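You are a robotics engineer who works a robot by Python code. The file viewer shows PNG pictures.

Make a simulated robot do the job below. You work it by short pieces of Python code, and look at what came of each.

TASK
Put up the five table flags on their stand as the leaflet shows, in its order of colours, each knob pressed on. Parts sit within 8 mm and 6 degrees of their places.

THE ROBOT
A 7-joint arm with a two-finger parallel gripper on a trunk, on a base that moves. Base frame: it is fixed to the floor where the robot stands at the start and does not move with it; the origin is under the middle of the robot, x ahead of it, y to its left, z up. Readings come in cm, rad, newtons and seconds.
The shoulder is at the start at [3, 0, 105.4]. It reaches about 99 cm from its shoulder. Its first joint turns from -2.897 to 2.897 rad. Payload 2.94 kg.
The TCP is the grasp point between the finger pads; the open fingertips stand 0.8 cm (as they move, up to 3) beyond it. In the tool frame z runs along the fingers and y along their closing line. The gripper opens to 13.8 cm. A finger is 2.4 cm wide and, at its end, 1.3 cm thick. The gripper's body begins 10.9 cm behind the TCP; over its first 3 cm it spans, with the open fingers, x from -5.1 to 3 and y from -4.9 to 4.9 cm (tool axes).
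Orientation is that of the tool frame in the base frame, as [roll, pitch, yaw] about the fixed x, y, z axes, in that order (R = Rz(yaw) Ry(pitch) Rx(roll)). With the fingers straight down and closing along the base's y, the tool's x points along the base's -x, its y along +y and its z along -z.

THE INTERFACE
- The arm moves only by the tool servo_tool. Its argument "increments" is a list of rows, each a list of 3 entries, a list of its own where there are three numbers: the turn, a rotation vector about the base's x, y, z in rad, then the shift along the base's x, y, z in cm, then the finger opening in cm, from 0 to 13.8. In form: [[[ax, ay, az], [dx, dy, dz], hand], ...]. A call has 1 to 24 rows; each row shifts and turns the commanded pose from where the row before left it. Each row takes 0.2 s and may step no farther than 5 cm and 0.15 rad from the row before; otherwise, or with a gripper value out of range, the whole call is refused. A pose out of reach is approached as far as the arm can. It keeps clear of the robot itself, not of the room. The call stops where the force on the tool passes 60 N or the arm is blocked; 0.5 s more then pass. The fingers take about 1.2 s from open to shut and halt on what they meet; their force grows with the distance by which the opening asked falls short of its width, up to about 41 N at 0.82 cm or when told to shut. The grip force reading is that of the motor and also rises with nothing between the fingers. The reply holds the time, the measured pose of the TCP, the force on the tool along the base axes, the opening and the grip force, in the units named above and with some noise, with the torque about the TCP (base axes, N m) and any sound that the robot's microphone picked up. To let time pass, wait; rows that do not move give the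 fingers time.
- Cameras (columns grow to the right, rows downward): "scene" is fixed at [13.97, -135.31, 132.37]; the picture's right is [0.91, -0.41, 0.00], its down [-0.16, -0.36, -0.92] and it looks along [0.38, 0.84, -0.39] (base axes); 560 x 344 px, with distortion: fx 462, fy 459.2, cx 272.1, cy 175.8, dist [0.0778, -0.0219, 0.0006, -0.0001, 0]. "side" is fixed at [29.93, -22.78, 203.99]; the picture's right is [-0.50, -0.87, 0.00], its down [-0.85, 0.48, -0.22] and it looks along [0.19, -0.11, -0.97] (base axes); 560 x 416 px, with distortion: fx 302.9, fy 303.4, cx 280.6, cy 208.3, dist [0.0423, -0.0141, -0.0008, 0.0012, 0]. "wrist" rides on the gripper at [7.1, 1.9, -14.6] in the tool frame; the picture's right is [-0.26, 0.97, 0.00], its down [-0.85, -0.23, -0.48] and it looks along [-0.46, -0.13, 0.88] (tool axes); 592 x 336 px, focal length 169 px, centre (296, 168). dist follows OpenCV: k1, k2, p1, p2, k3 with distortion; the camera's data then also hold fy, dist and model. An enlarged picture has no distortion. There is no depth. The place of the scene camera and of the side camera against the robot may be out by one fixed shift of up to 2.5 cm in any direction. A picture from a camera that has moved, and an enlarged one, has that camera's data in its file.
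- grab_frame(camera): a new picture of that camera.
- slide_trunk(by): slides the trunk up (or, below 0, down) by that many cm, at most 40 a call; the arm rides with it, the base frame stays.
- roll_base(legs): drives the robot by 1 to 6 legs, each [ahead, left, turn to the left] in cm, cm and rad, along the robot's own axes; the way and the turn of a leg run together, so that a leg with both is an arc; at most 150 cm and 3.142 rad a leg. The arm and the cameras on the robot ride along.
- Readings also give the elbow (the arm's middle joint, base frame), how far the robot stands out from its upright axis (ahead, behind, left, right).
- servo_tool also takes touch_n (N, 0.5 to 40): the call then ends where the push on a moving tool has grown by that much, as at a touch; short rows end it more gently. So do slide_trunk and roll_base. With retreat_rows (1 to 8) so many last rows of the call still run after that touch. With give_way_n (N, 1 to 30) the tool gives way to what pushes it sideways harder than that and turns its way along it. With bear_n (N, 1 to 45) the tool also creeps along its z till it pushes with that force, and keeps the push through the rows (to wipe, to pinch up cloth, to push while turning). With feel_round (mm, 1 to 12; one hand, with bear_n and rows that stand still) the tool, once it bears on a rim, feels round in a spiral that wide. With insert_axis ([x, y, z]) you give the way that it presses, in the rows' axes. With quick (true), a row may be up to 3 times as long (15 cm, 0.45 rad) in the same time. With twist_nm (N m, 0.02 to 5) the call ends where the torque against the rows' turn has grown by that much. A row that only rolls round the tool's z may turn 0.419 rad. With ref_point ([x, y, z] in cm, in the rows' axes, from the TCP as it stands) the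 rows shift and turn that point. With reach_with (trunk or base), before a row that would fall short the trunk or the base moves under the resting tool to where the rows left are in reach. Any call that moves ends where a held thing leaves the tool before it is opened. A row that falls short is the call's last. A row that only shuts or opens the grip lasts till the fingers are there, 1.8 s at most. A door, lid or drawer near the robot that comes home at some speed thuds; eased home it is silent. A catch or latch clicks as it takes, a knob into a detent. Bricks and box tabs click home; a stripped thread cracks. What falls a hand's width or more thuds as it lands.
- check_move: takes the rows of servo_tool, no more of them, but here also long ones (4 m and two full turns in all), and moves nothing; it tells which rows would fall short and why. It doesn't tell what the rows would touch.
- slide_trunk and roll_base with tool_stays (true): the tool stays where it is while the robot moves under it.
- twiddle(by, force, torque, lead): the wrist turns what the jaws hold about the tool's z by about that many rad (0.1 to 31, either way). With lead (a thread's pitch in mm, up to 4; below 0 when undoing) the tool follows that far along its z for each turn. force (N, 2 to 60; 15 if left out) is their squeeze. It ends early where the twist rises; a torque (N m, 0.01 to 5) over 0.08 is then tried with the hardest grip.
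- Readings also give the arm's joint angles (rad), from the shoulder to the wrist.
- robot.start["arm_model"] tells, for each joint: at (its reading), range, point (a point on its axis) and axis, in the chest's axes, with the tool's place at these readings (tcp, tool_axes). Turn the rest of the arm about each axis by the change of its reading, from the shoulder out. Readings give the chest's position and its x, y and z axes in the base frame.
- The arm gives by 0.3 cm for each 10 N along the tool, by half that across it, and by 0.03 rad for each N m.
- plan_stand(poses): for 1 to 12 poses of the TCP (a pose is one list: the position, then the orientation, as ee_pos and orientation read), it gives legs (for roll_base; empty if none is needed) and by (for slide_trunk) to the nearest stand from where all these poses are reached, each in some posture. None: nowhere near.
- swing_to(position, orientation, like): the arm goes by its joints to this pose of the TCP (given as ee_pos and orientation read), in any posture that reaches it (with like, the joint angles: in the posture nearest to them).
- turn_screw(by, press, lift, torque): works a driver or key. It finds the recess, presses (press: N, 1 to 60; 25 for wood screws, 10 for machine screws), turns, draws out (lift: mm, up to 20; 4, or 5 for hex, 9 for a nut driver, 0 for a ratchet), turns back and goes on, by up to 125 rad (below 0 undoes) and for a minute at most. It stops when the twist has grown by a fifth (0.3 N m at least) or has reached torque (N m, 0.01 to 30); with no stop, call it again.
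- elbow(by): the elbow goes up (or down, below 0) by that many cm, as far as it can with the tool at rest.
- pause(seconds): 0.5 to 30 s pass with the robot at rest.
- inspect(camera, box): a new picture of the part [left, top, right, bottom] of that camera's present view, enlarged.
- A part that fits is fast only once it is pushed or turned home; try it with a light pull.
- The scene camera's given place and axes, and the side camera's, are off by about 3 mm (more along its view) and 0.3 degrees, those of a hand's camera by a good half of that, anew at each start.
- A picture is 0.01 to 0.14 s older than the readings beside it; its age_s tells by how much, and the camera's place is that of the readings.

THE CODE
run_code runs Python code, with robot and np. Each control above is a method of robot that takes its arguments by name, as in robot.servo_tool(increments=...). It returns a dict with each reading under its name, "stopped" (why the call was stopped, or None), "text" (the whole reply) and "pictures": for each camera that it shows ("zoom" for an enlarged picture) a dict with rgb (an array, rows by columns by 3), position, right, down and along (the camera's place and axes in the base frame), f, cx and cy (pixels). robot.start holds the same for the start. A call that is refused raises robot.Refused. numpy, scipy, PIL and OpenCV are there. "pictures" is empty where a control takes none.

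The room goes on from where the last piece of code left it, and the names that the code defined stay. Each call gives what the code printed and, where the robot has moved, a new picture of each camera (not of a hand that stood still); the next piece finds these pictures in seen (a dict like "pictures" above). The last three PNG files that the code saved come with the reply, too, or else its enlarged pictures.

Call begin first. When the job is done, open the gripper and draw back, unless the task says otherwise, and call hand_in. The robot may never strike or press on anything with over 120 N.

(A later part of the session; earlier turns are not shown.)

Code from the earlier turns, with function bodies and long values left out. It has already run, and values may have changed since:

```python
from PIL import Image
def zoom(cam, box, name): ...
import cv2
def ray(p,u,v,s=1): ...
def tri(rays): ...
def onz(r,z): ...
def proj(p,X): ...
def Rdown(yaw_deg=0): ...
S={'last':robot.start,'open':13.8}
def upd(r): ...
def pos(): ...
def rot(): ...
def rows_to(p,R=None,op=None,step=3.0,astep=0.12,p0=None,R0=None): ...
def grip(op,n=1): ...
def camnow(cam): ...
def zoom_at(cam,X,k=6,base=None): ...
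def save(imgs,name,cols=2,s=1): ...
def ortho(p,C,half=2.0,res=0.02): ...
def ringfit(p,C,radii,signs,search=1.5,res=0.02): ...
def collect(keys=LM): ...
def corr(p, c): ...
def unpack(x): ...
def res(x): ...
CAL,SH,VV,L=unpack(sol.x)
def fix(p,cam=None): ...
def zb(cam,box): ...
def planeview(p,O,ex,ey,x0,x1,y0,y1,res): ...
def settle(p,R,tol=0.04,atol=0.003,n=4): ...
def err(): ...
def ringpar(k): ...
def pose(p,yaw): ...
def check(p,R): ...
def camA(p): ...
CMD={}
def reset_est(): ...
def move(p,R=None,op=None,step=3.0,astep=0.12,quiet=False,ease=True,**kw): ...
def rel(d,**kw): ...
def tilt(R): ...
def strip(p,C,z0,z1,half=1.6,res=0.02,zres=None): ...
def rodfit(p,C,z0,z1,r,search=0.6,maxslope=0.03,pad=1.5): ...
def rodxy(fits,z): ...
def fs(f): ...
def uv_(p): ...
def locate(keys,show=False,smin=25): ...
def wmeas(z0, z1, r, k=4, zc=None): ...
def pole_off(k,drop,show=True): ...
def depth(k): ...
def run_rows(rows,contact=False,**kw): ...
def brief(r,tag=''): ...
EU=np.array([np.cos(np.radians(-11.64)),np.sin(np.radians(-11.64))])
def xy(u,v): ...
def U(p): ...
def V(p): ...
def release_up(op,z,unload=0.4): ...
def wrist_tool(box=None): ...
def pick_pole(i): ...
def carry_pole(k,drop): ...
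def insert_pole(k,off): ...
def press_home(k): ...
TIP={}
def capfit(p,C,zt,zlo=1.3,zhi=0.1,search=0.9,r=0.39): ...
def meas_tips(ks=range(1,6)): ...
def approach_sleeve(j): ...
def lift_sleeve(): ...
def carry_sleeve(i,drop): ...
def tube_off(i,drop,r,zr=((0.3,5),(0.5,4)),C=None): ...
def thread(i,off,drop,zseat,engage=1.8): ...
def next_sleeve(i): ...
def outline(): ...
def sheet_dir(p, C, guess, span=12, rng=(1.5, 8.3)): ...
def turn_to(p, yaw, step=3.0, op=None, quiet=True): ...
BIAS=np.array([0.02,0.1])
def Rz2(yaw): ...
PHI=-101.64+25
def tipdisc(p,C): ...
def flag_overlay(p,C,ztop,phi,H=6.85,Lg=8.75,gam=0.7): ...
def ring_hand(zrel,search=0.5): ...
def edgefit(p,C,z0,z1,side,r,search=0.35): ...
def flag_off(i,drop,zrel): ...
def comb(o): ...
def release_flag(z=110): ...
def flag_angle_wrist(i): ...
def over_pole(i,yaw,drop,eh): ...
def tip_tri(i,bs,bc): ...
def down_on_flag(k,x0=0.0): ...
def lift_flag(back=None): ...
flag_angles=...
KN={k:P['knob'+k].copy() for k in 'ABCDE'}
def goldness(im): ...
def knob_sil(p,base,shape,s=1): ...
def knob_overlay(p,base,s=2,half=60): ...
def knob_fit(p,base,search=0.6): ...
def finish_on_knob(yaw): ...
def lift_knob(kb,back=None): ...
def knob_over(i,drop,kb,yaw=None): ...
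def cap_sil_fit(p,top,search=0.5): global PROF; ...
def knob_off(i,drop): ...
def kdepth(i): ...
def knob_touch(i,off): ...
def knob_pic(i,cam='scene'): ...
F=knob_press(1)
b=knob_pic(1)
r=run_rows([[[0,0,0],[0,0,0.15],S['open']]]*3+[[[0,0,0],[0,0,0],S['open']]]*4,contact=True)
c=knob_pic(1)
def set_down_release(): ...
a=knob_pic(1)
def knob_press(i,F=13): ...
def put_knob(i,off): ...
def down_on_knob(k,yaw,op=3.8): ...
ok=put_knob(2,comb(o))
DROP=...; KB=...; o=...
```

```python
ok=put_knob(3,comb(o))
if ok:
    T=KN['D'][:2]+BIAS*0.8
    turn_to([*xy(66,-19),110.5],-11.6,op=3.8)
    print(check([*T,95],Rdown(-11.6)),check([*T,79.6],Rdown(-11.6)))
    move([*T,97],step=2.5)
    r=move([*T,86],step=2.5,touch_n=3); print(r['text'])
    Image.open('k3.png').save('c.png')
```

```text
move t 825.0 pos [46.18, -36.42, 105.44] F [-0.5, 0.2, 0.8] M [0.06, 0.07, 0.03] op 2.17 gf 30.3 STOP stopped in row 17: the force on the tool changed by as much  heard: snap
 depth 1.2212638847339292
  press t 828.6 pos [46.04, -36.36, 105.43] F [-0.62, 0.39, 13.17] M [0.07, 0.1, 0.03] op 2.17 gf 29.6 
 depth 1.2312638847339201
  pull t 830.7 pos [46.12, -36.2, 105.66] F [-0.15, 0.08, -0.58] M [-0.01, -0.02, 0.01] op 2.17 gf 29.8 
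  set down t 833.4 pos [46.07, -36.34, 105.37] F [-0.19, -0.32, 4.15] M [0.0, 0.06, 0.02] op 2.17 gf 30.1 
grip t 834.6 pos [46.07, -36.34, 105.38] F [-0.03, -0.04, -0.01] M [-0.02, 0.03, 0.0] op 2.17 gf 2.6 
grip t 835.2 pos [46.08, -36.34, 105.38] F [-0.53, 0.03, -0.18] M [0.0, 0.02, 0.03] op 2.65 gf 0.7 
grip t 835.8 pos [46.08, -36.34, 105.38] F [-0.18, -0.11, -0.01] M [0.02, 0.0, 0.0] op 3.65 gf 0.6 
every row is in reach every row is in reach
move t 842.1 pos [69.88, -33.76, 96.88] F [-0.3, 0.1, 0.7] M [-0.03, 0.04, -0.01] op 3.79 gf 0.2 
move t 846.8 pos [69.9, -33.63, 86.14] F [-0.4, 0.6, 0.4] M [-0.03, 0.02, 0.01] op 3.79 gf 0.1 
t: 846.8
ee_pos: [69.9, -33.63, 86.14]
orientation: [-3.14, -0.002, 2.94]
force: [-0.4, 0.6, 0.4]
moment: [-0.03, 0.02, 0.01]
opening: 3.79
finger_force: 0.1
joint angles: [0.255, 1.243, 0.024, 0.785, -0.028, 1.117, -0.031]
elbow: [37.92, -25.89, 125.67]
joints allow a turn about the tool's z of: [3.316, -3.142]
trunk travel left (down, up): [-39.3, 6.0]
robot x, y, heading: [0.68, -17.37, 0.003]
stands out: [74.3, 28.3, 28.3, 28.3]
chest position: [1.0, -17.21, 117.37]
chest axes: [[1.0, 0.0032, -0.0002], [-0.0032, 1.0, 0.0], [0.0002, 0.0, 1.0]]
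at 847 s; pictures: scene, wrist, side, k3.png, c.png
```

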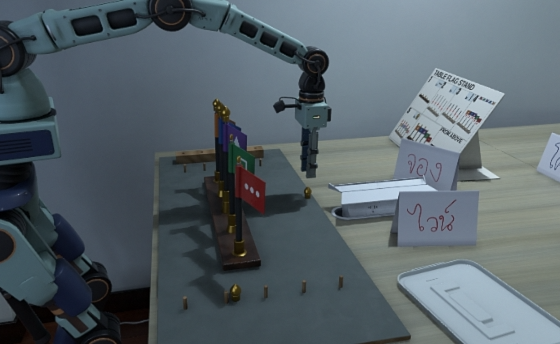

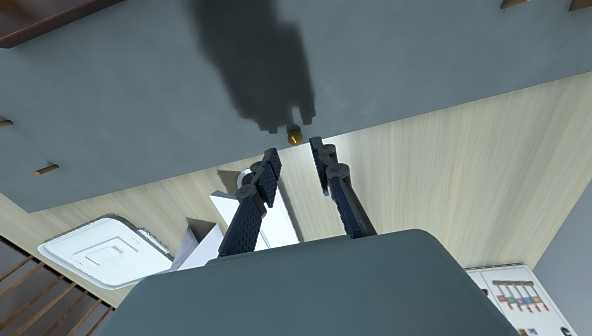

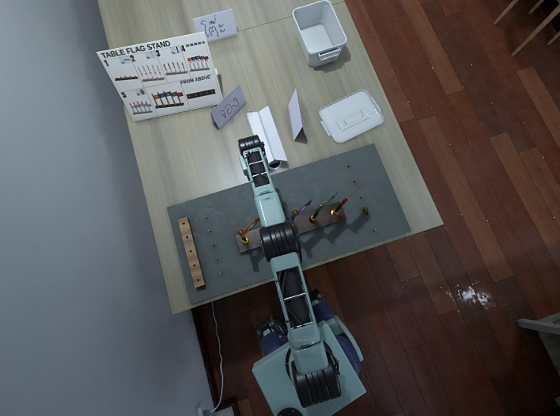

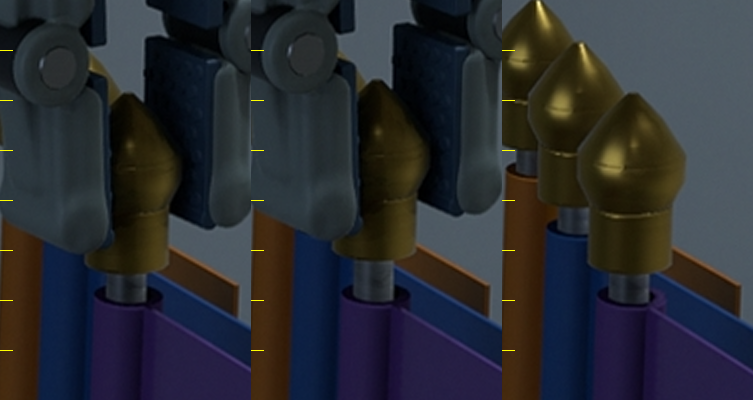

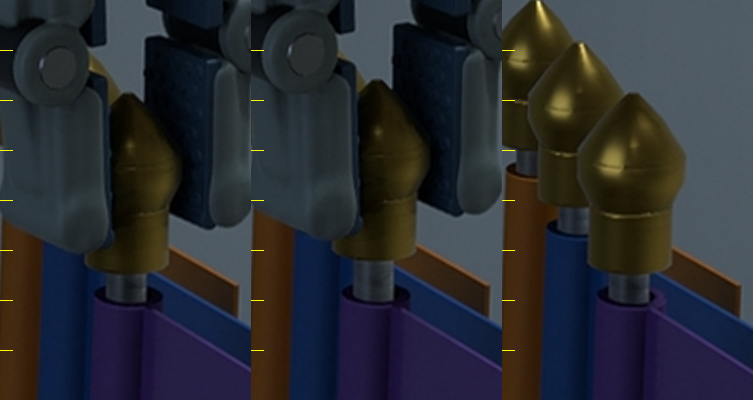

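```python
KB=finish_on_knob(-11.6)
DROP=lift_knob(KB,back=-7*EU)
knob_over(4,DROP,KB)
o=knob_off(4,DROP)
```

```text
from above [ 0.13  -0.085] 1.88
move t 849.9 pos [69.88, -33.76, 79.39] F [0.3, 0.6, 1.0] M [-0.02, -0.02, -0.04] op 3.79 gf 0.0 
 knob in hand [ 0.024  0.087 -3.756] 1.81
 knob in hand [ 0.019 -0.005 -3.811] 1.8
grip t 851.1 pos [69.97, -33.65, 79.49] F [0.33, 0.11, 0.08] M [-0.01, -0.02, -0.01] op 2.77 gf 0.2 
grip t 851.8 pos [69.97, -33.66, 79.49] F [0.02, 0.08, 0.07] M [0.02, 0.03, 0.03] op 2.15 gf 36.0 
move t 853.5 pos [69.97, -33.75, 82.57] F [-0.4, 0.3, 0.1] M [0.02, 0.03, -0.01] op 2.15 gf 36.5 
move t 861.5 pos [44.02, -46.08, 109.04] F [-0.5, -0.5, -0.2] M [0.03, 0.01, 0.0] op 2.15 gf 36.2 
  hand frame: knob [-0.047 -0.174] 1.69 tip [ 0.022 -0.103] 1.97 -> off [-0.079  0.072]
  along scene n: wrist -0.098 scene -0.06 (cap 0.02 ) cmd-tip [0.008 0.092] read-tip [-0.005  0.063]
at 861 s; pictures: scene, wrist, side, c.png, a.png, b.png
```

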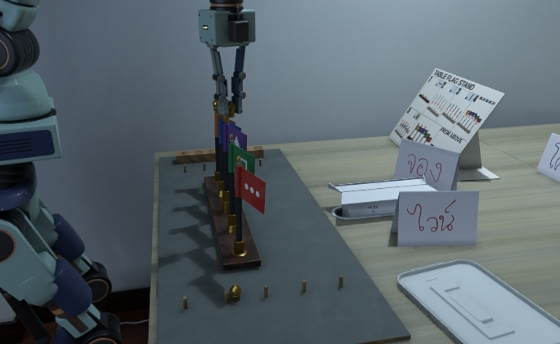

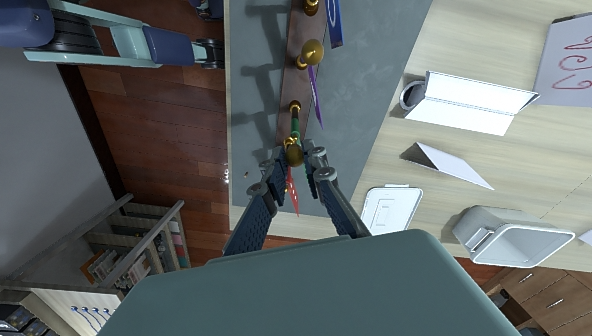

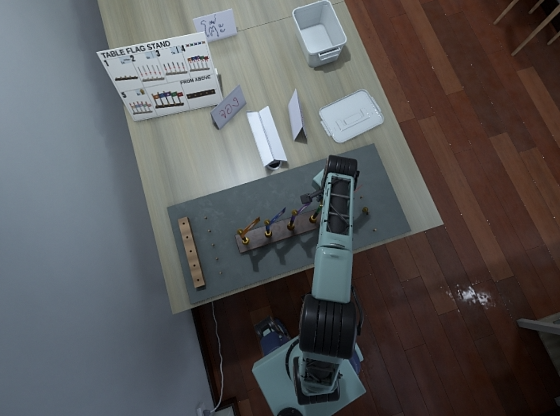

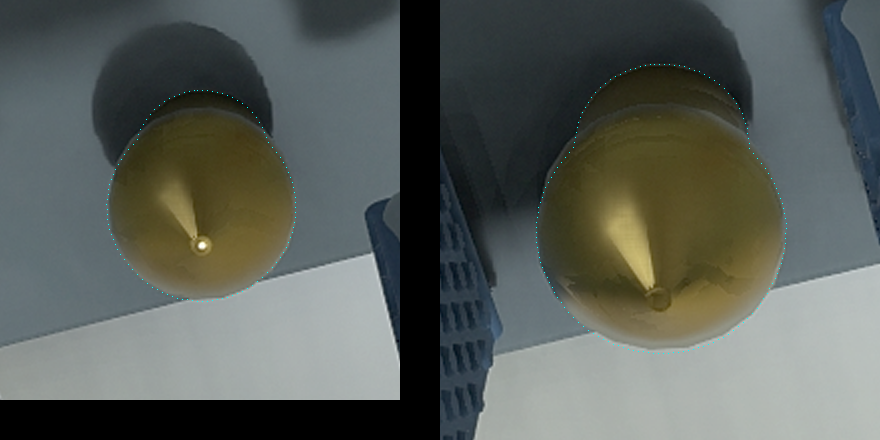

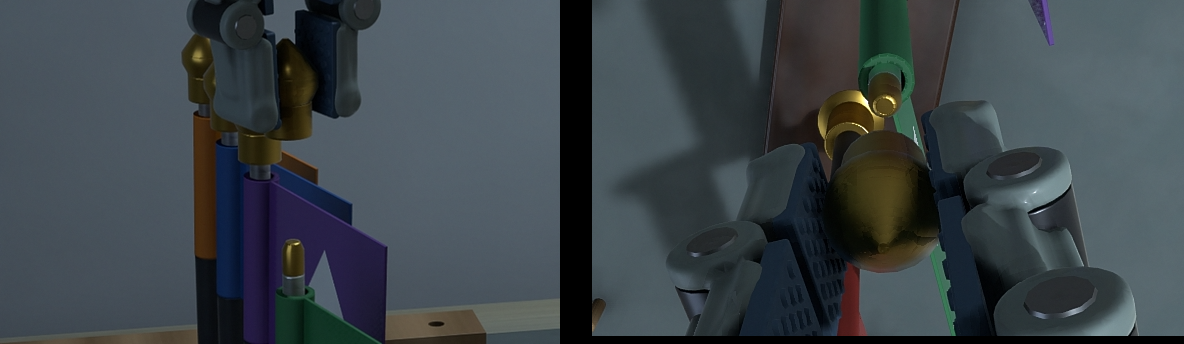

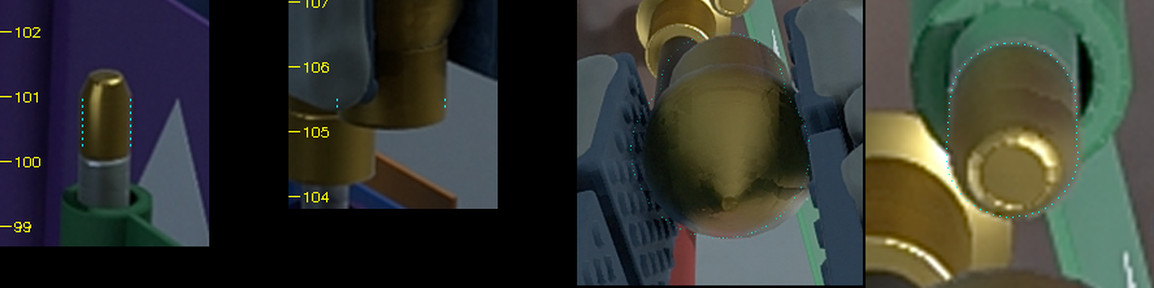

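```python
ok=put_knob(4,np.array([-0.02,0.04]))
if ok:
    Image.open('k4.png').save('d.png')
    T=KN['E'][:2]+BIAS*0.8
    print(check([*T,110.5],Rdown(6)),check([*T,79.6],Rdown(6)))
    turn_to([*(T+[-2,0]),110.5],6,op=3.8)
    r=move([*(T+[-2,0]),92],step=2.5,touch_n=3); assert not r['stopped']
    r=move([*T,86],step=1.5,touch_n=3); print(r['text'])
    c=fix(zoom_at('scene',CMD['p']+[3,0,4],2.2)); q=wrist_tool([200.,80.,400.,194.]); save([c,q],'a.png',s=1.3)
```

```text
move t 866.8 pos [44.06, -46.01, 103.83] F [-0.1, 0.5, 1.2] M [0.08, -0.04, 0.02] op 2.15 gf 35.8 STOP stopped in row 17: the force on the tool changed by as much  heard: snap
 depth 1.318462679535017
  press t 871.2 pos [44.11, -46.19, 103.87] F [-0.31, 0.45, 14.22] M [0.05, 0.06, -0.03] op 2.15 gf 36.0 
 depth 1.2784626795350107
  pull t 873.3 pos [44.0, -46.01, 104.34] F [0.63, 0.18, -0.42] M [-0.04, -0.17, -0.03] op 2.15 gf 36.1 
  set down t 876.9 pos [43.97, -45.99, 103.92] F [0.02, -0.06, 6.32] M [0.09, -0.01, -0.04] op 2.15 gf 35.7 
grip t 878.2 pos [44.08, -46.13, 103.85] F [0.28, 0.3, 0.46] M [0.05, -0.02, 0.02] op 2.15 gf 2.6 
grip t 878.8 pos [44.08, -46.13, 103.85] F [0.37, -0.17, 0.07] M [-0.03, -0.05, 0.01] op 2.63 gf 0.2 
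grip t 879.5 pos [44.08, -46.14, 103.85] F [-0.15, -0.21, -0.11] M [0.01, -0.04, 0.04] op 3.64 gf 0.3 
every row is in reach every row is in reach
move t 891.9 pos [34.82, -67.06, 91.98] F [0.0, -0.1, 0.7] M [-0.02, -0.03, 0.01] op 3.75 gf 0.0 
move t 895.0 pos [36.72, -66.77, 86.19] F [-0.7, 0.7, 0.1] M [0.01, -0.01, 0.0] op 3.75 gf 0.1 
t: 895.0
ee_pos: [36.72, -66.77, 86.19]
orientation: [3.137, 0.0, -3.038]
force: [-0.7, 0.7, 0.1]
moment: [0.01, -0.01, 0.0]
opening: 3.75
finger_force: 0.1
joint angles: [0.956, 0.976, -0.054, 1.346, 0.065, 0.826, -1.131]
elbow: [22.21, -43.23, 134.65]
joints allow a turn about the tool's z of: [4.712, -2.443]
trunk travel left (down, up): [-39.3, 6.0]
robot x, y, heading: [0.67, -17.37, 0.003]
stands out: [41.0, 28.3, 28.3, 55.1]
chest position: [0.86, -17.23, 117.22]
chest axes: [[1.0, 0.0032, 0.0001], [-0.0032, 1.0, 0.0], [-0.0001, 0.0, 1.0]]
at 895 s; pictures: scene, wrist, side, k4.png, d.png, a.png
```

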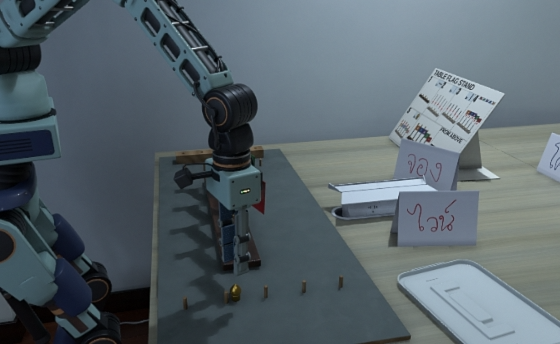

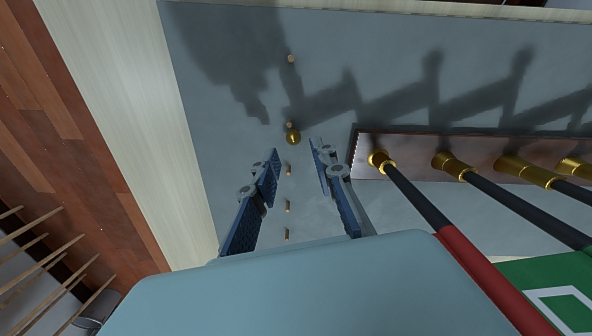

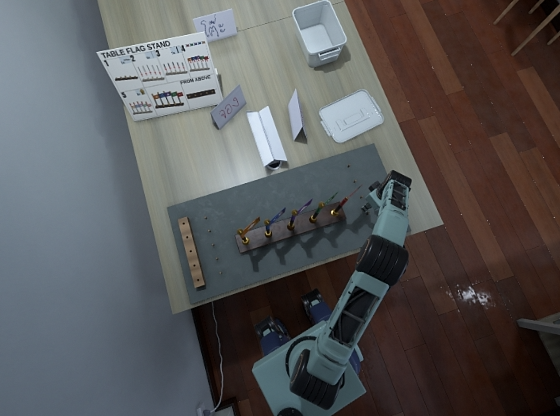

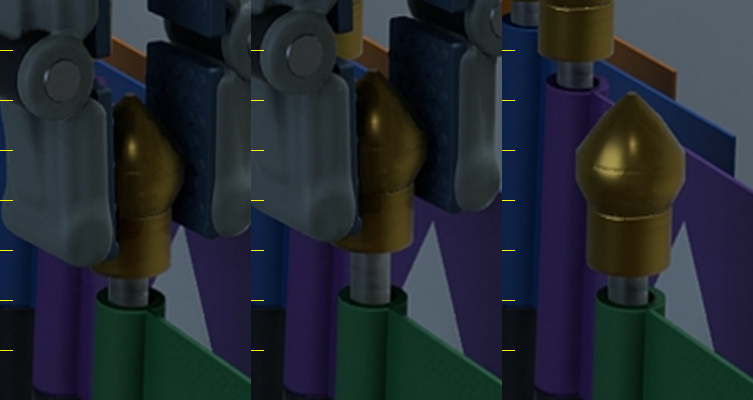

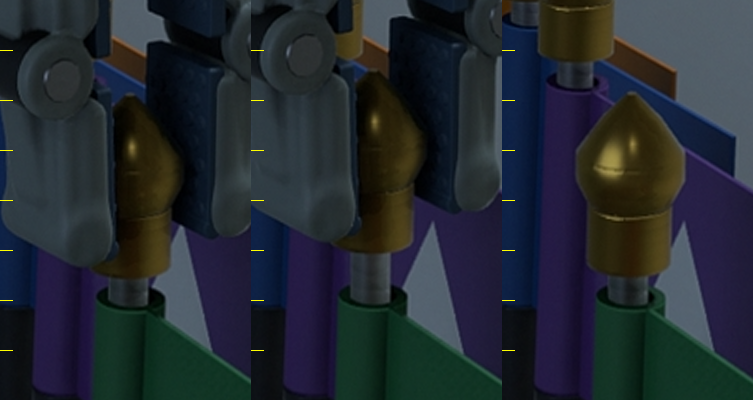

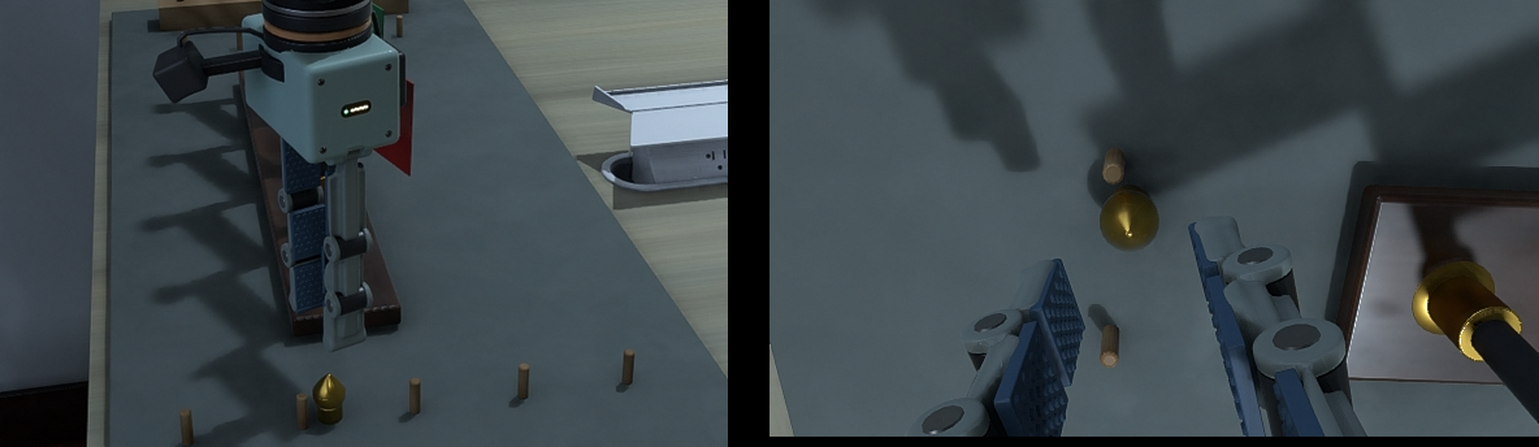

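```python
KB=finish_on_knob(6)
DROP=lift_knob(KB,back=np.array([-2.5,0]))
knob_over(5,DROP,KB)
o=knob_off(5,DROP)
```

```text
from above [-0.051 -0.281] 1.89
move t 898.1 pos [36.8, -66.9, 79.66] F [0.9, 0.9, 0.8] M [0.0, -0.03, 0.01] op 3.75 gf 0.1 
 knob in hand [-0.09  -0.031 -3.916] 1.71
grip t 898.7 pos [36.8, -66.9, 79.67] F [0.0, -0.02, 0.2] M [0.01, -0.02, 0.01] op 2.77 gf 0.5 
grip t 899.5 pos [36.8, -66.9, 79.66] F [-0.01, -0.11, -0.02] M [0.0, 0.01, 0.03] op 2.16 gf 30.8 
move t 901.3 pos [36.73, -66.98, 82.68] F [-0.2, 0.3, -0.4] M [0.01, -0.02, -0.02] op 2.16 gf 30.7 
move t 909.9 pos [42.16, -55.89, 107.7] F [-0.4, -0.2, 0.0] M [-0.01, -0.01, 0.02] op 2.16 gf 30.6 
  hand frame: knob [-0.081 -0.071] 1.69 tip [-0.09  -0.145] 1.96 -> off [0.085 0.003]
  along scene n: wrist 0.079 scene 0.02 (cap -0.02 ) cmd-tip [ 0.042 -0.025] read-tip [ 0.067 -0.107]
at 910 s; pictures: scene, wrist, side, c.png, a.png, b.png
```

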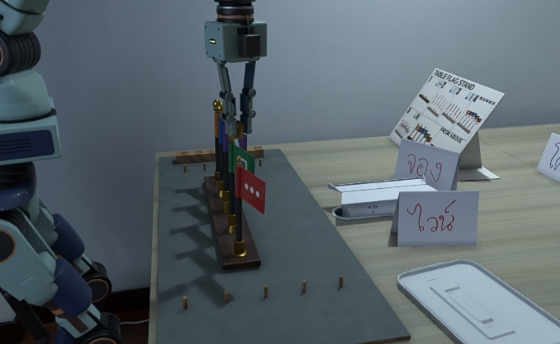

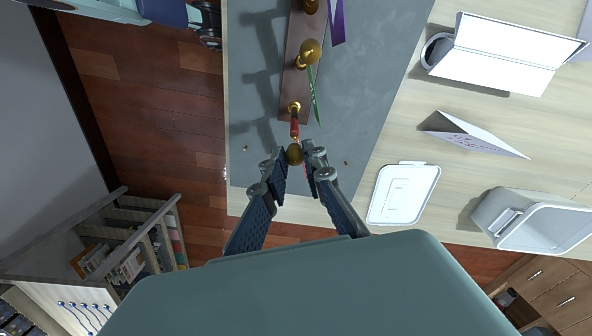

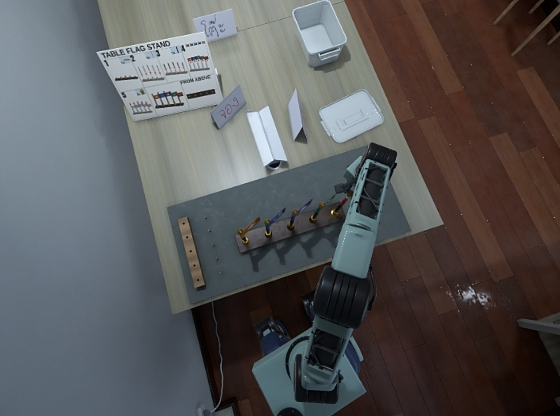

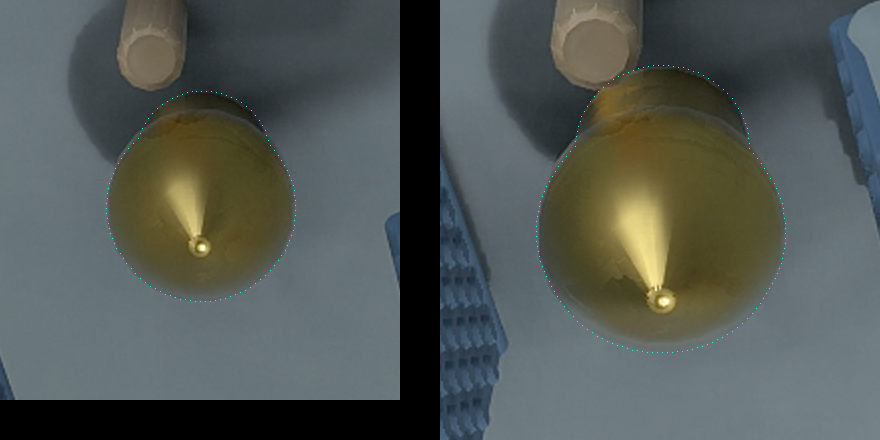

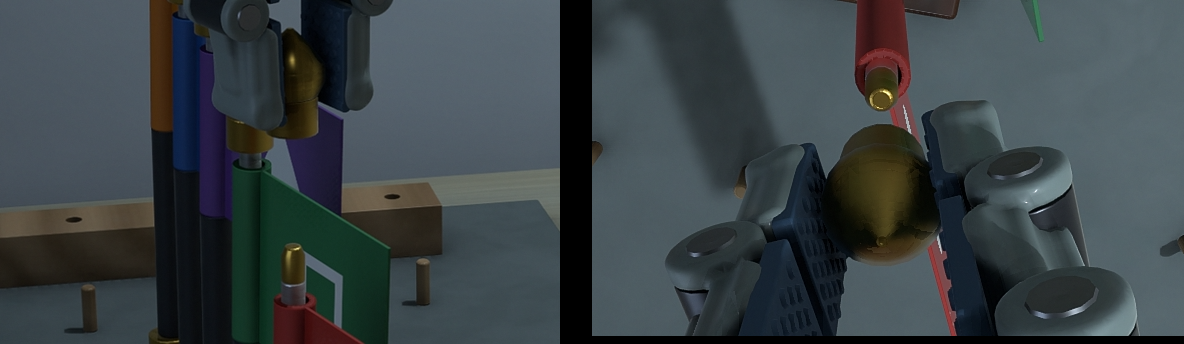

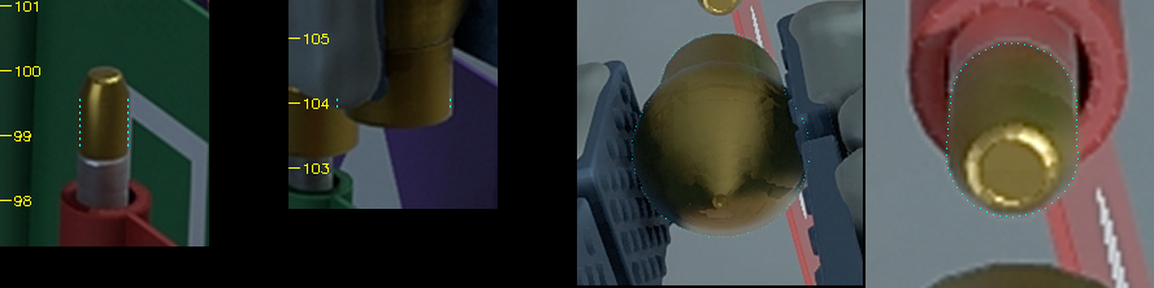

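```python
ok=put_knob(5,np.array([0.07,0.0]))
if ok:
    move([*CMD['p'][:2],114],quiet=True)
    turn_to([*xy(36,-25),115],-11.6)
    turn_to([*xy(36,8),113],-11.6)
    upd(robot.pause(seconds=5))
    bs=camnow('side'); bc=camnow('scene'); vis=[]; KF={}
    for i in range(1,6):
        s0=L[f'sock{i}']; base=np.array([*TIP[i][:2],s0[2]+17.87])
        p=fix(zoom_at('side',base,6,bs)); b,s=knob_fit(p,base,0.5); KF[i]=b; vis.append(knob_overlay(p,b,2,60))
        print(i,'knob off',b[:2]-s0[:2],round(float(np.linalg.norm(b[:2]-s0[:2])),2),round(s,2)); TIP[i][:2]=b[:2]
    for i in range(1,6): vis.append(knob_overlay(fix(zoom_at('scene',KF[i],6,bc)),KF[i],2,60))
    save(vis,'a.png',cols=5)
    save(flag_angles(),'b.png',cols=5,s=1.5)
    Image.open('k5.png').save('c.png')
```

```text
move t 915.5 pos [42.22, -55.81, 102.69] F [-0.3, 0.6, 1.1] M [0.1, -0.02, 0.01] op 2.16 gf 30.8 STOP stopped in row 17: the force on the tool changed by as much  heard: snap
 depth 1.1637208896666777
  press t 919.9 pos [42.25, -55.85, 102.67] F [-0.47, -0.1, 13.78] M [0.06, 0.07, -0.01] op 2.16 gf 30.9 
 depth 1.1837208896666738
  pull t 922.0 pos [42.17, -55.76, 103.01] F [-0.17, 0.35, -0.32] M [0.04, -0.02, 0.02] op 2.16 gf 30.6 
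  set down t 925.6 pos [42.14, -55.82, 102.64] F [-0.12, -0.2, 3.89] M [0.02, 0.0, 0.02] op 2.16 gf 30.6 
grip t 926.9 pos [42.13, -55.81, 102.64] F [0.06, 0.2, -0.12] M [0.01, 0.01, -0.01] op 2.16 gf 0.3 
grip t 927.5 pos [42.13, -55.81, 102.64] F [0.14, -0.21, 0.0] M [0.02, 0.0, -0.02] op 2.5 gf 0.1 
grip t 928.1 pos [42.13, -55.81, 102.65] F [-0.03, 0.3, -0.14] M [-0.03, 0.03, -0.02] op 3.62 gf 0.1 
1 knob off [ 0.252 -0.754] 0.79 1.97
2 knob off [ 0.169 -0.755] 0.77 2.0
3 knob off [ 0.216 -0.685] 0.72 2.0
4 knob off [ 0.17  -0.688] 0.71 1.99
5 knob off [ 0.158 -0.709] 0.73 1.99
 flag 1 -76.5 err 0.1 111
 flag 2 -75.6 err 1.0 49
 flag 3 -77.9 err -1.3 48
 flag 4 -79.4 err -2.8 42
 flag 5 -77.1 err -0.5 43
at 944 s; pictures: scene, wrist, side, a.png, b.png, c.png
```

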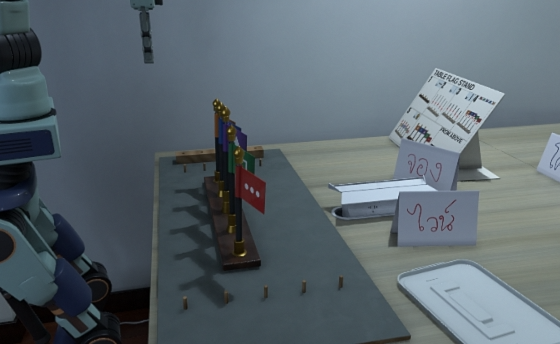

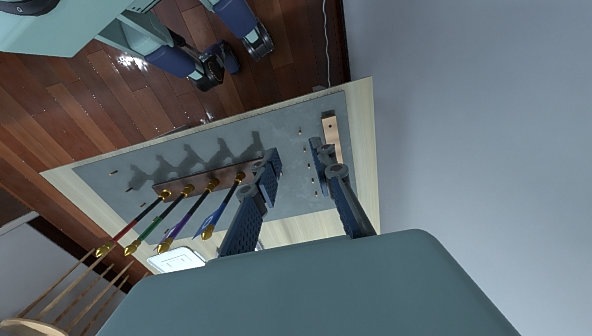

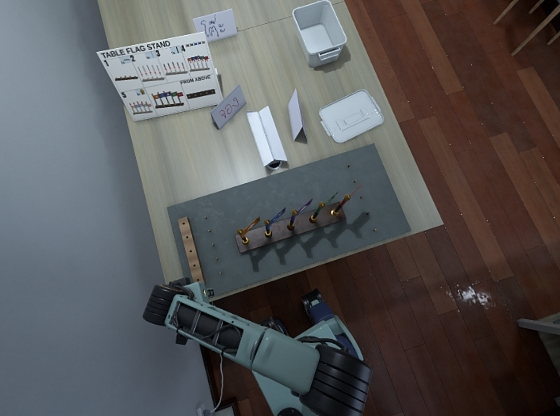

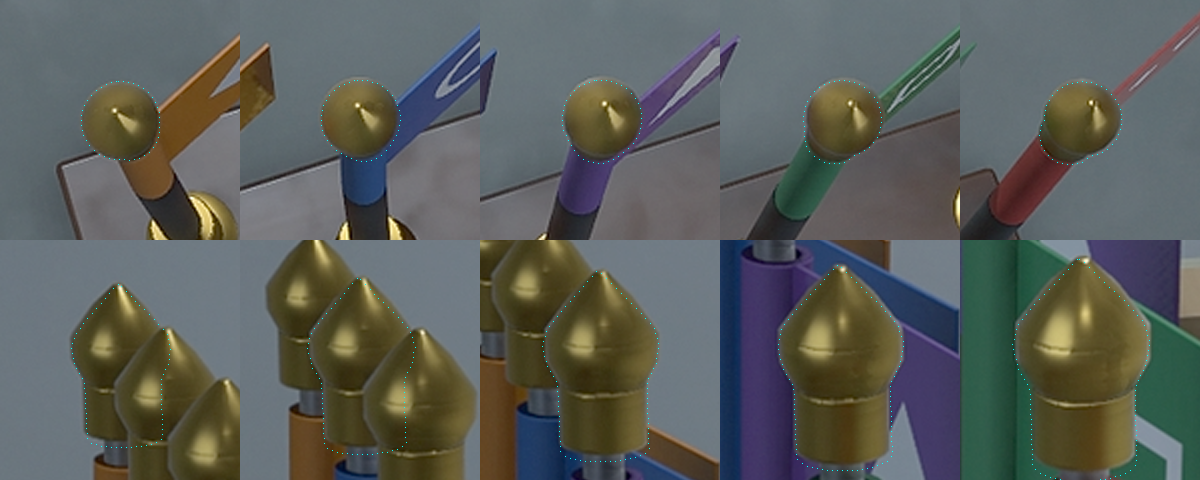

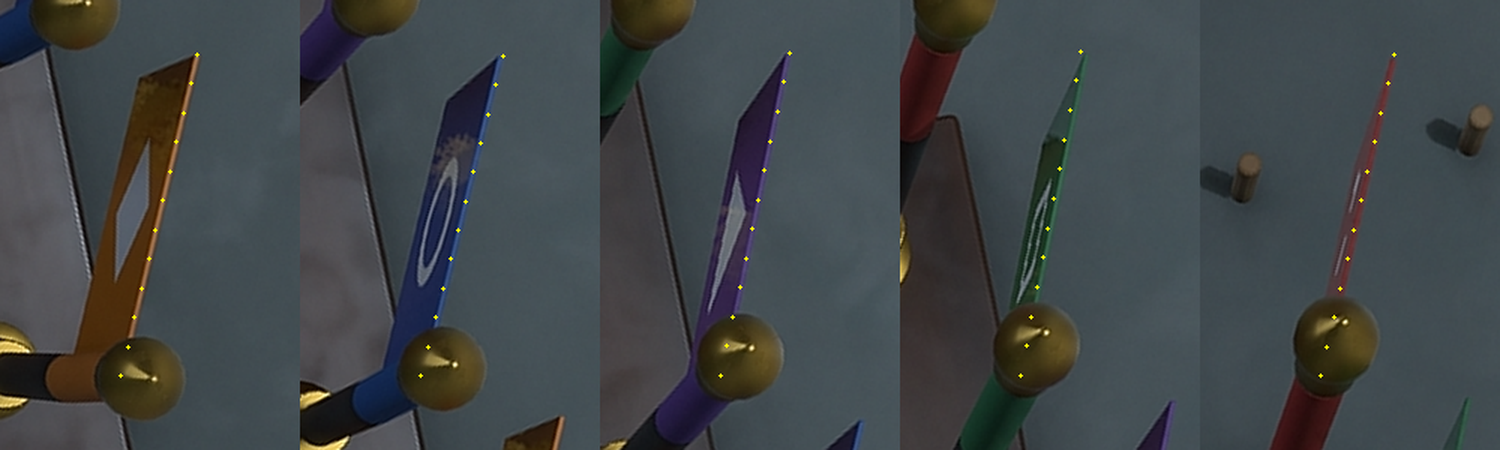

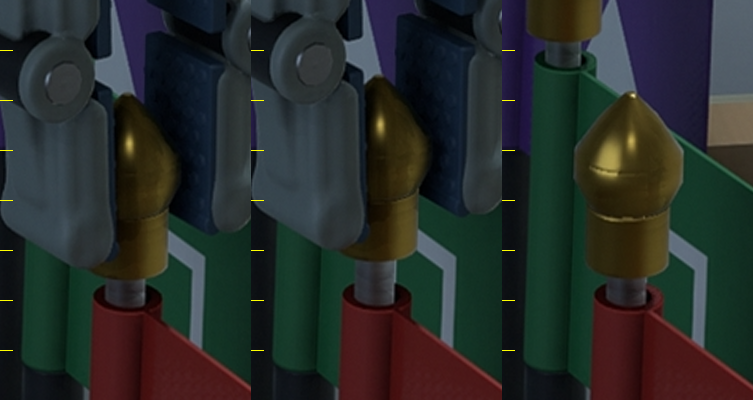

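```python
def still(n=3): return run_rows([[[0,0,0],[0,0,0],S['open']]]*n,contact=True)
def knob_scene(i):
    s0=L[f'sock{i}']; base=np.array([*s0[:2],s0[2]+17.87]); c=fix(zoom_at('scene',base,6))
    return c
def plumb(i,over=0.6):
    s0=L[f'sock{i}']; zb_=s0[2]+17.87; K=KF[i]
    turn_to([*(K[:2]+BIAS*0.8),112],PHI,op=3.5)
    r=move([*CMD['p'][:2],zb_+3.9],step=1.2,touch_n=3); assert not r['stopped']
    q=wrist_tool([246.,125.,345.,181.]); b,s=knob_fit(q,[0,0,zb_-(CMD['p'][2]+pos()[2])/2]); print(' knob in hand',b,round(s,2)); assert s>1
    if abs(b[1]+0.06)>0.1: rel([*(Rz2(PHI)@[0,b[1]+0.06]),0],quiet=True)
    grip(2.6); grip(1.9)
    lean=K[:2]-s0[:2]; d=lean/np.linalg.norm(lean); p0=CMD['p'].copy()
    r=move([*(p0[:2]-lean-over*d),p0[2]],step=0.15,touch_n=3,ease=False)
    r=move([*(p0[:2]-lean+0.05*d),p0[2]],step=0.1,touch_n=3,ease=False)
    grip(2.2); grip(2.7); grip(3.5)
    out=[]
    for n in range(3):
        q=wrist_tool([246.,125.,345.,181.]); b2,s=knob_fit(q,[0,0,b[2]],0.9); print('  after release',b2[:2],round(s,2)); out.append(knob_overlay(q,b2,1,120))
        upd(robot.pause(seconds=3))
    move([*CMD['p'][:2],112],step=2,quiet=True)
    save(out,'a.png',cols=3)
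plumb(1)
```

```text
move t 951.2 pos [50.07, -17.32, 102.57] F [-0.1, -0.2, -0.6] M [-0.01, -0.04, 0.01] op 3.49 gf 0.4 
 knob in hand [ 0.048 -0.051 -3.941] 1.78
grip t 951.8 pos [50.07, -17.31, 102.56] F [-0.05, -0.45, -0.08] M [0.02, 0.01, 0.02] op 2.55 gf 0.2 
grip t 952.1 pos [50.07, -17.31, 102.56] F [0.05, -0.23, -0.2] M [-0.01, 0.01, 0.01] op 2.17 gf 8.1 
move t 954.5 pos [49.58, -16.1, 102.43] F [0.5, 0.0, -0.4] M [-0.01, -0.04, 0.0] op 2.17 gf 8.5 
move t 956.2 pos [49.8, -16.68, 102.35] F [0.0, -0.4, -0.3] M [0.02, 0.02, -0.01] op 2.17 gf 8.5 
grip t 956.9 pos [49.82, -16.7, 102.35] F [0.06, 0.08, -0.16] M [-0.01, -0.01, 0.0] op 2.21 gf 0.1 
grip t 957.5 pos [49.81, -16.7, 102.34] F [-0.1, -0.14, 0.07] M [-0.03, -0.02, 0.0] op 2.74 gf 0.1 
grip t 958.1 pos [49.81, -16.7, 102.35] F [-0.4, -0.3, -0.05] M [0.01, -0.01, 0.0] op 3.48 gf 0.6 
  after release [ 0.197 -0.111] 1.81
  after release [ 0.197 -0.111] 1.81
  after release [ 0.197 -0.111] 1.82
at 969 s; pictures: scene, wrist, side, a.png
```

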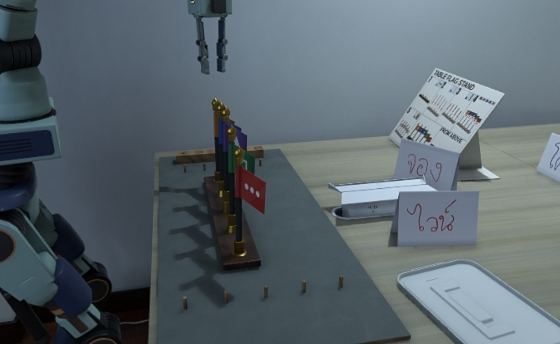

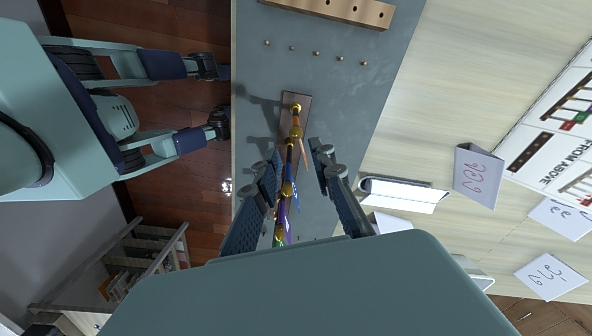

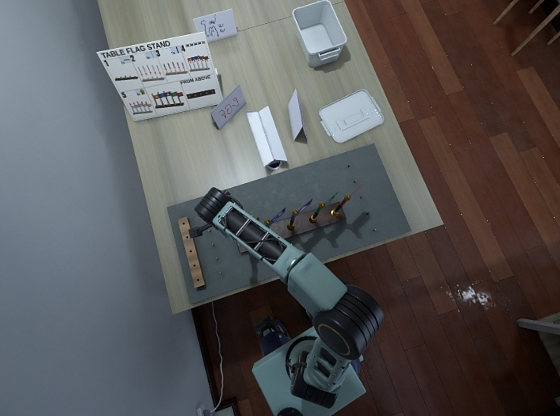

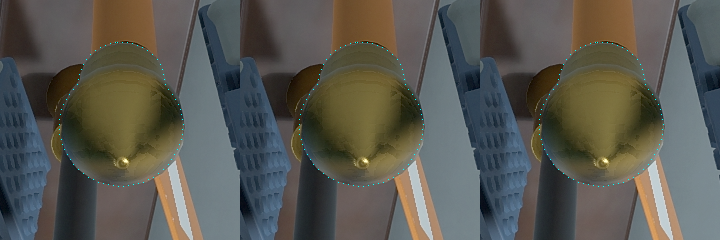

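```python
for i in (2,3,4,5): print('pole',i); plumb(i)
move([*CMD['p'][:2],114],quiet=True)
turn_to([*xy(36,-25),115],-11.6)
turn_to([*xy(36,8),113],-11.6)
upd(robot.pause(seconds=10))
def final_meas():
    bs=camnow('side'); bc=camnow('scene'); vis=[]
    for i in range(1,6):
        s0=L[f'sock{i}']; base=np.array([*s0[:2],s0[2]+17.9])
        p=fix(zoom_at('side',base,6,bs)); b,s=knob_fit(p,base,0.9); KF[i]=b; vis.append(knob_overlay(p,b,2,60))
        print(i,'knob off',b[:2]-s0[:2],round(float(np.linalg.norm(b[:2]-s0[:2])),2),round(s,2)); TIP[i][:2]=b[:2]
    for i in range(1,6): vis.append(knob_overlay(fix(zoom_at('scene',KF[i],6,bc)),KF[i],2,60))
    save(vis,'a.png',cols=5)
    save(flag_angles(),'b.png',cols=5,s=1.5)
final_meas()
```

```text
pole 2
move t 974.5 pos [48.05, -26.97, 103.84] F [0.9, -0.1, -0.2] M [-0.02, 0.03, -0.03] op 3.48 gf 0.1 
 knob in hand [-0.043 -0.007 -3.867] 1.82
grip t 975.0 pos [48.04, -26.95, 103.85] F [0.1, -0.01, -0.15] M [-0.02, 0.0, 0.01] op 2.59 gf 0.1 
grip t 975.6 pos [48.04, -26.95, 103.84] F [0.29, 0.11, -0.12] M [-0.01, 0.0, -0.01] op 2.14 gf 7.8 
move t 978.0 pos [47.73, -25.66, 103.98] F [1.1, -0.5, 0.7] M [-0.05, 0.03, 0.03] op 2.14 gf 8.2 
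move t 979.7 pos [47.83, -26.37, 103.95] F [-0.1, -0.3, 0.3] M [0.04, 0.02, -0.02] op 2.14 gf 8.2 
grip t 980.5 pos [47.83, -26.39, 103.95] F [-0.02, 0.14, -0.04] M [0.04, 0.02, 0.03] op 2.14 gf 0.1 
grip t 981.1 pos [47.83, -26.39, 103.95] F [0.03, -0.02, -0.07] M [0.0, 0.01, -0.04] op 2.7 gf 0.3 
grip t 981.8 pos [47.83, -26.39, 103.95] F [0.2, 0.33, -0.34] M [-0.04, 0.02, 0.0] op 3.51 gf 0.3 
  after release [ 0.019 -0.08 ] 1.87
  after release [ 0.019 -0.08 ] 1.87
  after release [ 0.019 -0.08 ] 1.87
pole 3
move t 997.4 pos [46.24, -36.7, 105.37] F [0.4, -0.4, -0.3] M [0.0, -0.03, 0.05] op 3.51 gf 0.0 
 knob in hand [-0.038 -0.14  -3.943] 1.84
grip t 997.9 pos [46.24, -36.7, 105.37] F [0.23, 0.19, 0.25] M [0.0, -0.02, -0.03] op 2.58 gf 0.1 
grip t 998.5 pos [46.24, -36.7, 105.36] F [-0.21, 0.36, 0.01] M [0.02, 0.0, 0.0] op 2.16 gf 7.7 
move t 1000.7 pos [45.65, -35.43, 105.34] F [-0.2, -0.2, 0.5] M [-0.02, -0.04, -0.03] op 2.16 gf 8.4 
move t 1002.4 pos [45.99, -36.03, 105.27] F [-0.1, 0.0, 0.7] M [0.01, -0.01, 0.0] op 2.16 gf 7.9 
grip t 1003.3 pos [46.0, -36.03, 105.26] F [0.29, -0.12, 0.0] M [-0.01, 0.02, 0.03] op 2.16 gf 0.2 
grip t 1003.8 pos [46.0, -36.03, 105.26] F [-0.41, -0.25, 0.37] M [0.0, 0.02, 0.0] op 2.65 gf 0.4 
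grip t 1004.4 pos [46.0, -36.03, 105.26] F [-0.29, -0.25, 0.01] M [-0.01, 0.01, -0.03] op 3.49 gf 0.1 
  after release [ 0.241 -0.255] 1.88
  after release [ 0.241 -0.255] 1.88
  after release [ 0.241 -0.255] 1.89
pole 4
move t 1020.3 pos [44.06, -46.08, 103.75] F [-0.2, 0.3, 0.2] M [0.01, -0.03, 0.02] op 3.49 gf 0.0 
 knob in hand [ 0.086 -0.061 -3.809] 1.89
grip t 1020.9 pos [44.06, -46.08, 103.75] F [-0.31, -0.02, -0.02] M [0.02, 0.0, 0.02] op 2.59 gf 0.2 
grip t 1021.2 pos [44.06, -46.08, 103.75] F [-0.48, 0.05, -0.09] M [-0.01, 0.04, 0.01] op 2.16 gf 8.3 
move t 1023.4 pos [43.72, -44.95, 103.9] F [-0.1, -0.7, -0.6] M [-0.01, -0.04, -0.02] op 2.16 gf 7.6 
move t 1025.1 pos [43.89, -45.43, 103.9] F [-0.1, -0.3, -0.3] M [0.06, 0.03, 0.01] op 2.16 gf 7.8 
grip t 1026.0 pos [43.9, -45.43, 103.9] F [-0.15, -0.31, -0.6] M [0.01, 0.0, 0.01] op 2.16 gf 0.0 
grip t 1026.5 pos [43.9, -45.43, 103.9] F [-0.05, -0.1, -0.36] M [0.02, 0.01, 0.02] op 2.67 gf 0.4 
grip t 1027.2 pos [43.9, -45.43, 103.9] F [0.27, 0.01, -0.16] M [0.01, 0.01, 0.0] op 3.44 gf 0.4 
  after release [ 0.249 -0.068] 1.89
  after release [ 0.249 -0.068] 1.89
  after release [ 0.249 -0.068] 1.89
pole 5
move t 1043.8 pos [42.29, -55.59, 102.65] F [-0.7, -0.4, -0.1] M [0.03, 0.01, -0.02] op 3.44 gf 0.4 
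 knob in hand [ 0.039 -0.161 -3.982] 1.91
grip t 1045.0 pos [42.06, -55.8, 102.46] F [0.06, -0.24, 0.15] M [0.01, 0.02, 0.02] op 2.58 gf 0.0 
grip t 1045.5 pos [42.06, -55.8, 102.46] F [-0.07, -0.06, -0.03] M [-0.01, -0.02, -0.03] op 2.17 gf 8.5 
move t 1047.7 pos [41.62, -54.45, 102.53] F [-0.3, 0.7, 2.7] M [-0.04, -0.03, 0.01] op 2.17 gf 8.8 
move t 1049.4 pos [41.9, -55.03, 102.56] F [0.0, 1.2, 0.9] M [0.05, -0.02, 0.01] op 2.17 gf 8.5 
grip t 1050.3 pos [41.89, -55.03, 102.55] F [-0.25, -0.11, 0.11] M [0.01, 0.03, 0.0] op 2.2 gf 0.1 
grip t 1051.0 pos [41.89, -55.03, 102.55] F [0.02, 0.01, 0.08] M [0.0, -0.02, -0.03] op 2.73 gf 0.1 
grip t 1051.5 pos [41.89, -55.03, 102.55] F [-0.05, -0.19, -0.2] M [0.04, 0.0, 0.01] op 3.51 gf 0.2 
  after release [ 0.149 -0.06 ] 1.9
  after release [ 0.149 -0.06 ] 1.9
  after release [ 0.149 -0.06 ] 1.91
1 knob off [ 0.085 -0.432] 0.44 1.99
2 knob off [ 0.016 -0.203] 0.2 2.0
3 knob off [ 0.081 -0.439] 0.45 2.0
4 knob off [ 0.088 -0.322] 0.33 1.99
5 knob off [ 0.015 -0.217] 0.22 1.98
 flag 1 -75.7 err 0.9 95
 flag 2 -75.2 err 1.4 51
 flag 3 -78.3 err -1.7 48
 flag 4 -78.8 err -2.2 43
 flag 5 -76.5 err 0.1 42
at 1080 s; pictures: scene, wrist, side, a.png, b.png
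```

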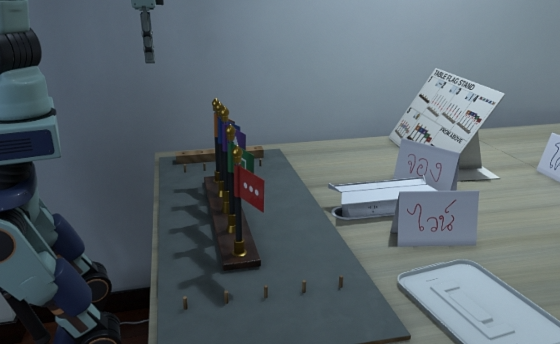

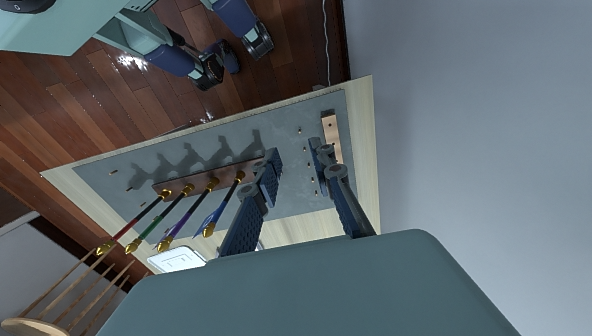

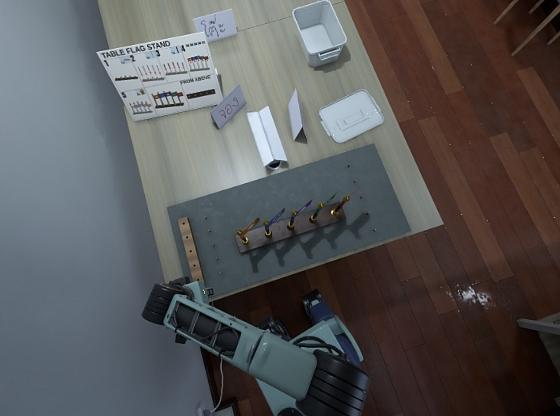

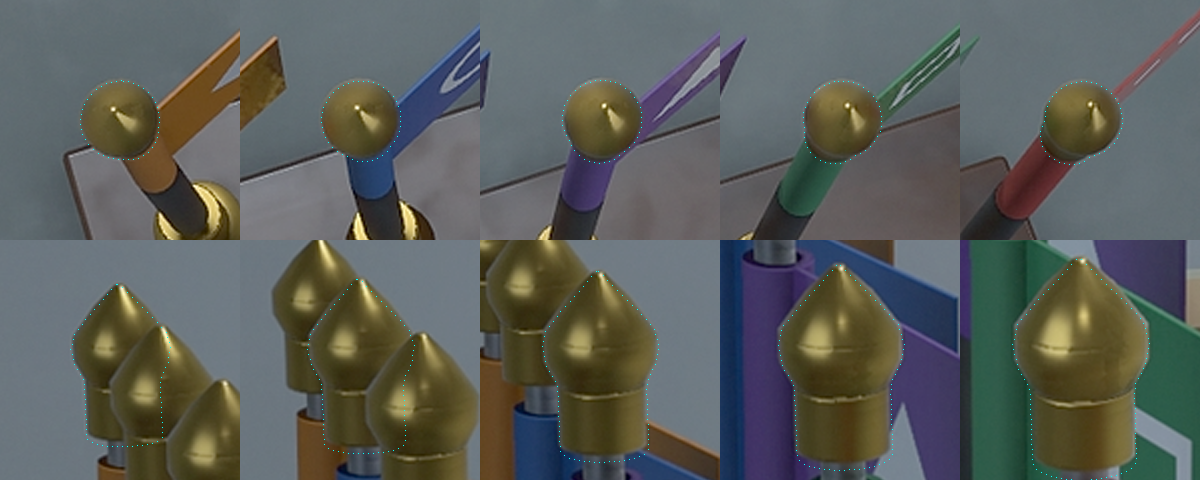

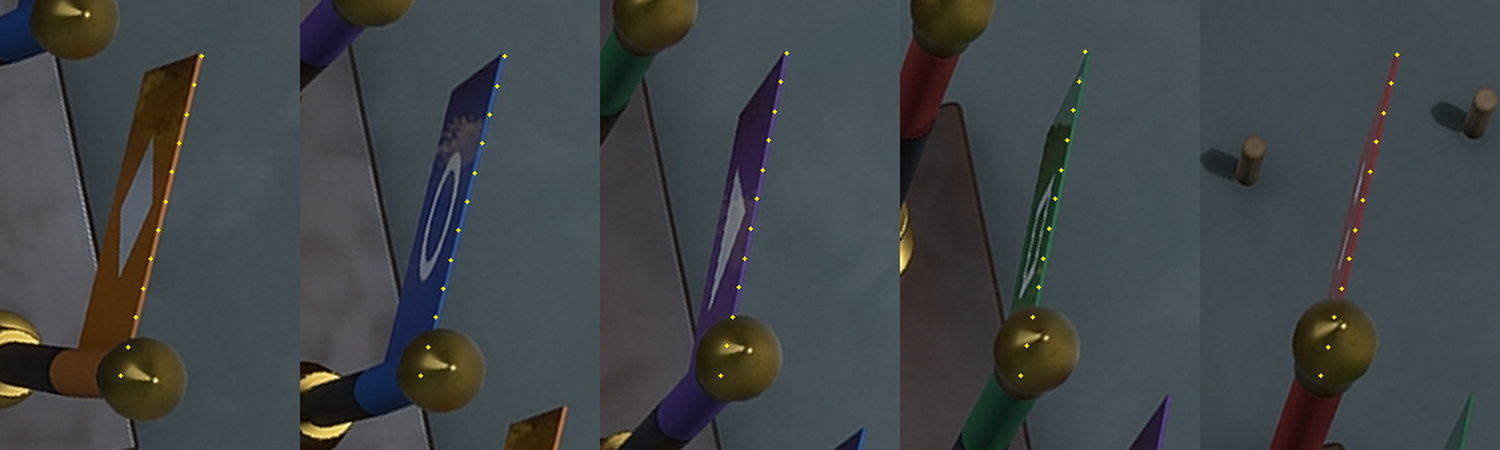

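```python
grip(13.8)
turn_to([*xy(30,6),116],-11.6)
upd(robot.pause(seconds=30))
final_meas()
c=zb('scene',[170,90,310,280]); s_=zb('side',[222,170,372,265]); save([c,s_],'c.png',s=1.5)
print(S['last']['text'])
```

```text
grip t 1080.7 pos [36.84, 0.61, 113.01] F [0.02, -0.03, 0.25] M [0.01, 0.0, -0.01] op 13.79 gf 0.0 
1 knob off [ 0.085 -0.432] 0.44 1.99
2 knob off [ 0.016 -0.203] 0.2 1.99
3 knob off [ 0.081 -0.439] 0.45 2.0
4 knob off [ 0.088 -0.322] 0.33 1.99
5 knob off [ 0.015 -0.217] 0.22 1.98
 flag 1 -75.7 err 0.9 96
 flag 2 -75.2 err 1.4 51
 flag 3 -78.3 err -1.7 48
 flag 4 -78.8 err -2.2 43
 flag 5 -76.5 err 0.1 42
t: 1112.2
ee_pos: [30.52, -0.25, 116.08]
orientation: [-3.139, -0.001, 2.938]
force: [-0.8, 0.7, -0.2]
mean force: [0.01, -0.04, -0.01]
moment: [0.0, 0.02, -0.01]
opening: 13.74
finger_force: 0.0
joint angles: [-1.775, -0.328, -1.004, 2.11, -0.293, 1.229, 1.105]
elbow: [8.63, -26.14, 151.97]
trunk travel left (down, up): [-39.3, 6.0]
robot x, y, heading: [0.67, -17.37, 0.003]
stands out: [35.1, 28.3, 28.3, 28.3]
chest position: [0.91, -17.11, 117.44]
chest axes: [[1.0, 0.0032, 0.0], [-0.0032, 1.0, 0.0], [0.0, 0.0, 1.0]]
at 1112 s; pictures: scene, wrist, side, a.png, b.png, c.png
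```

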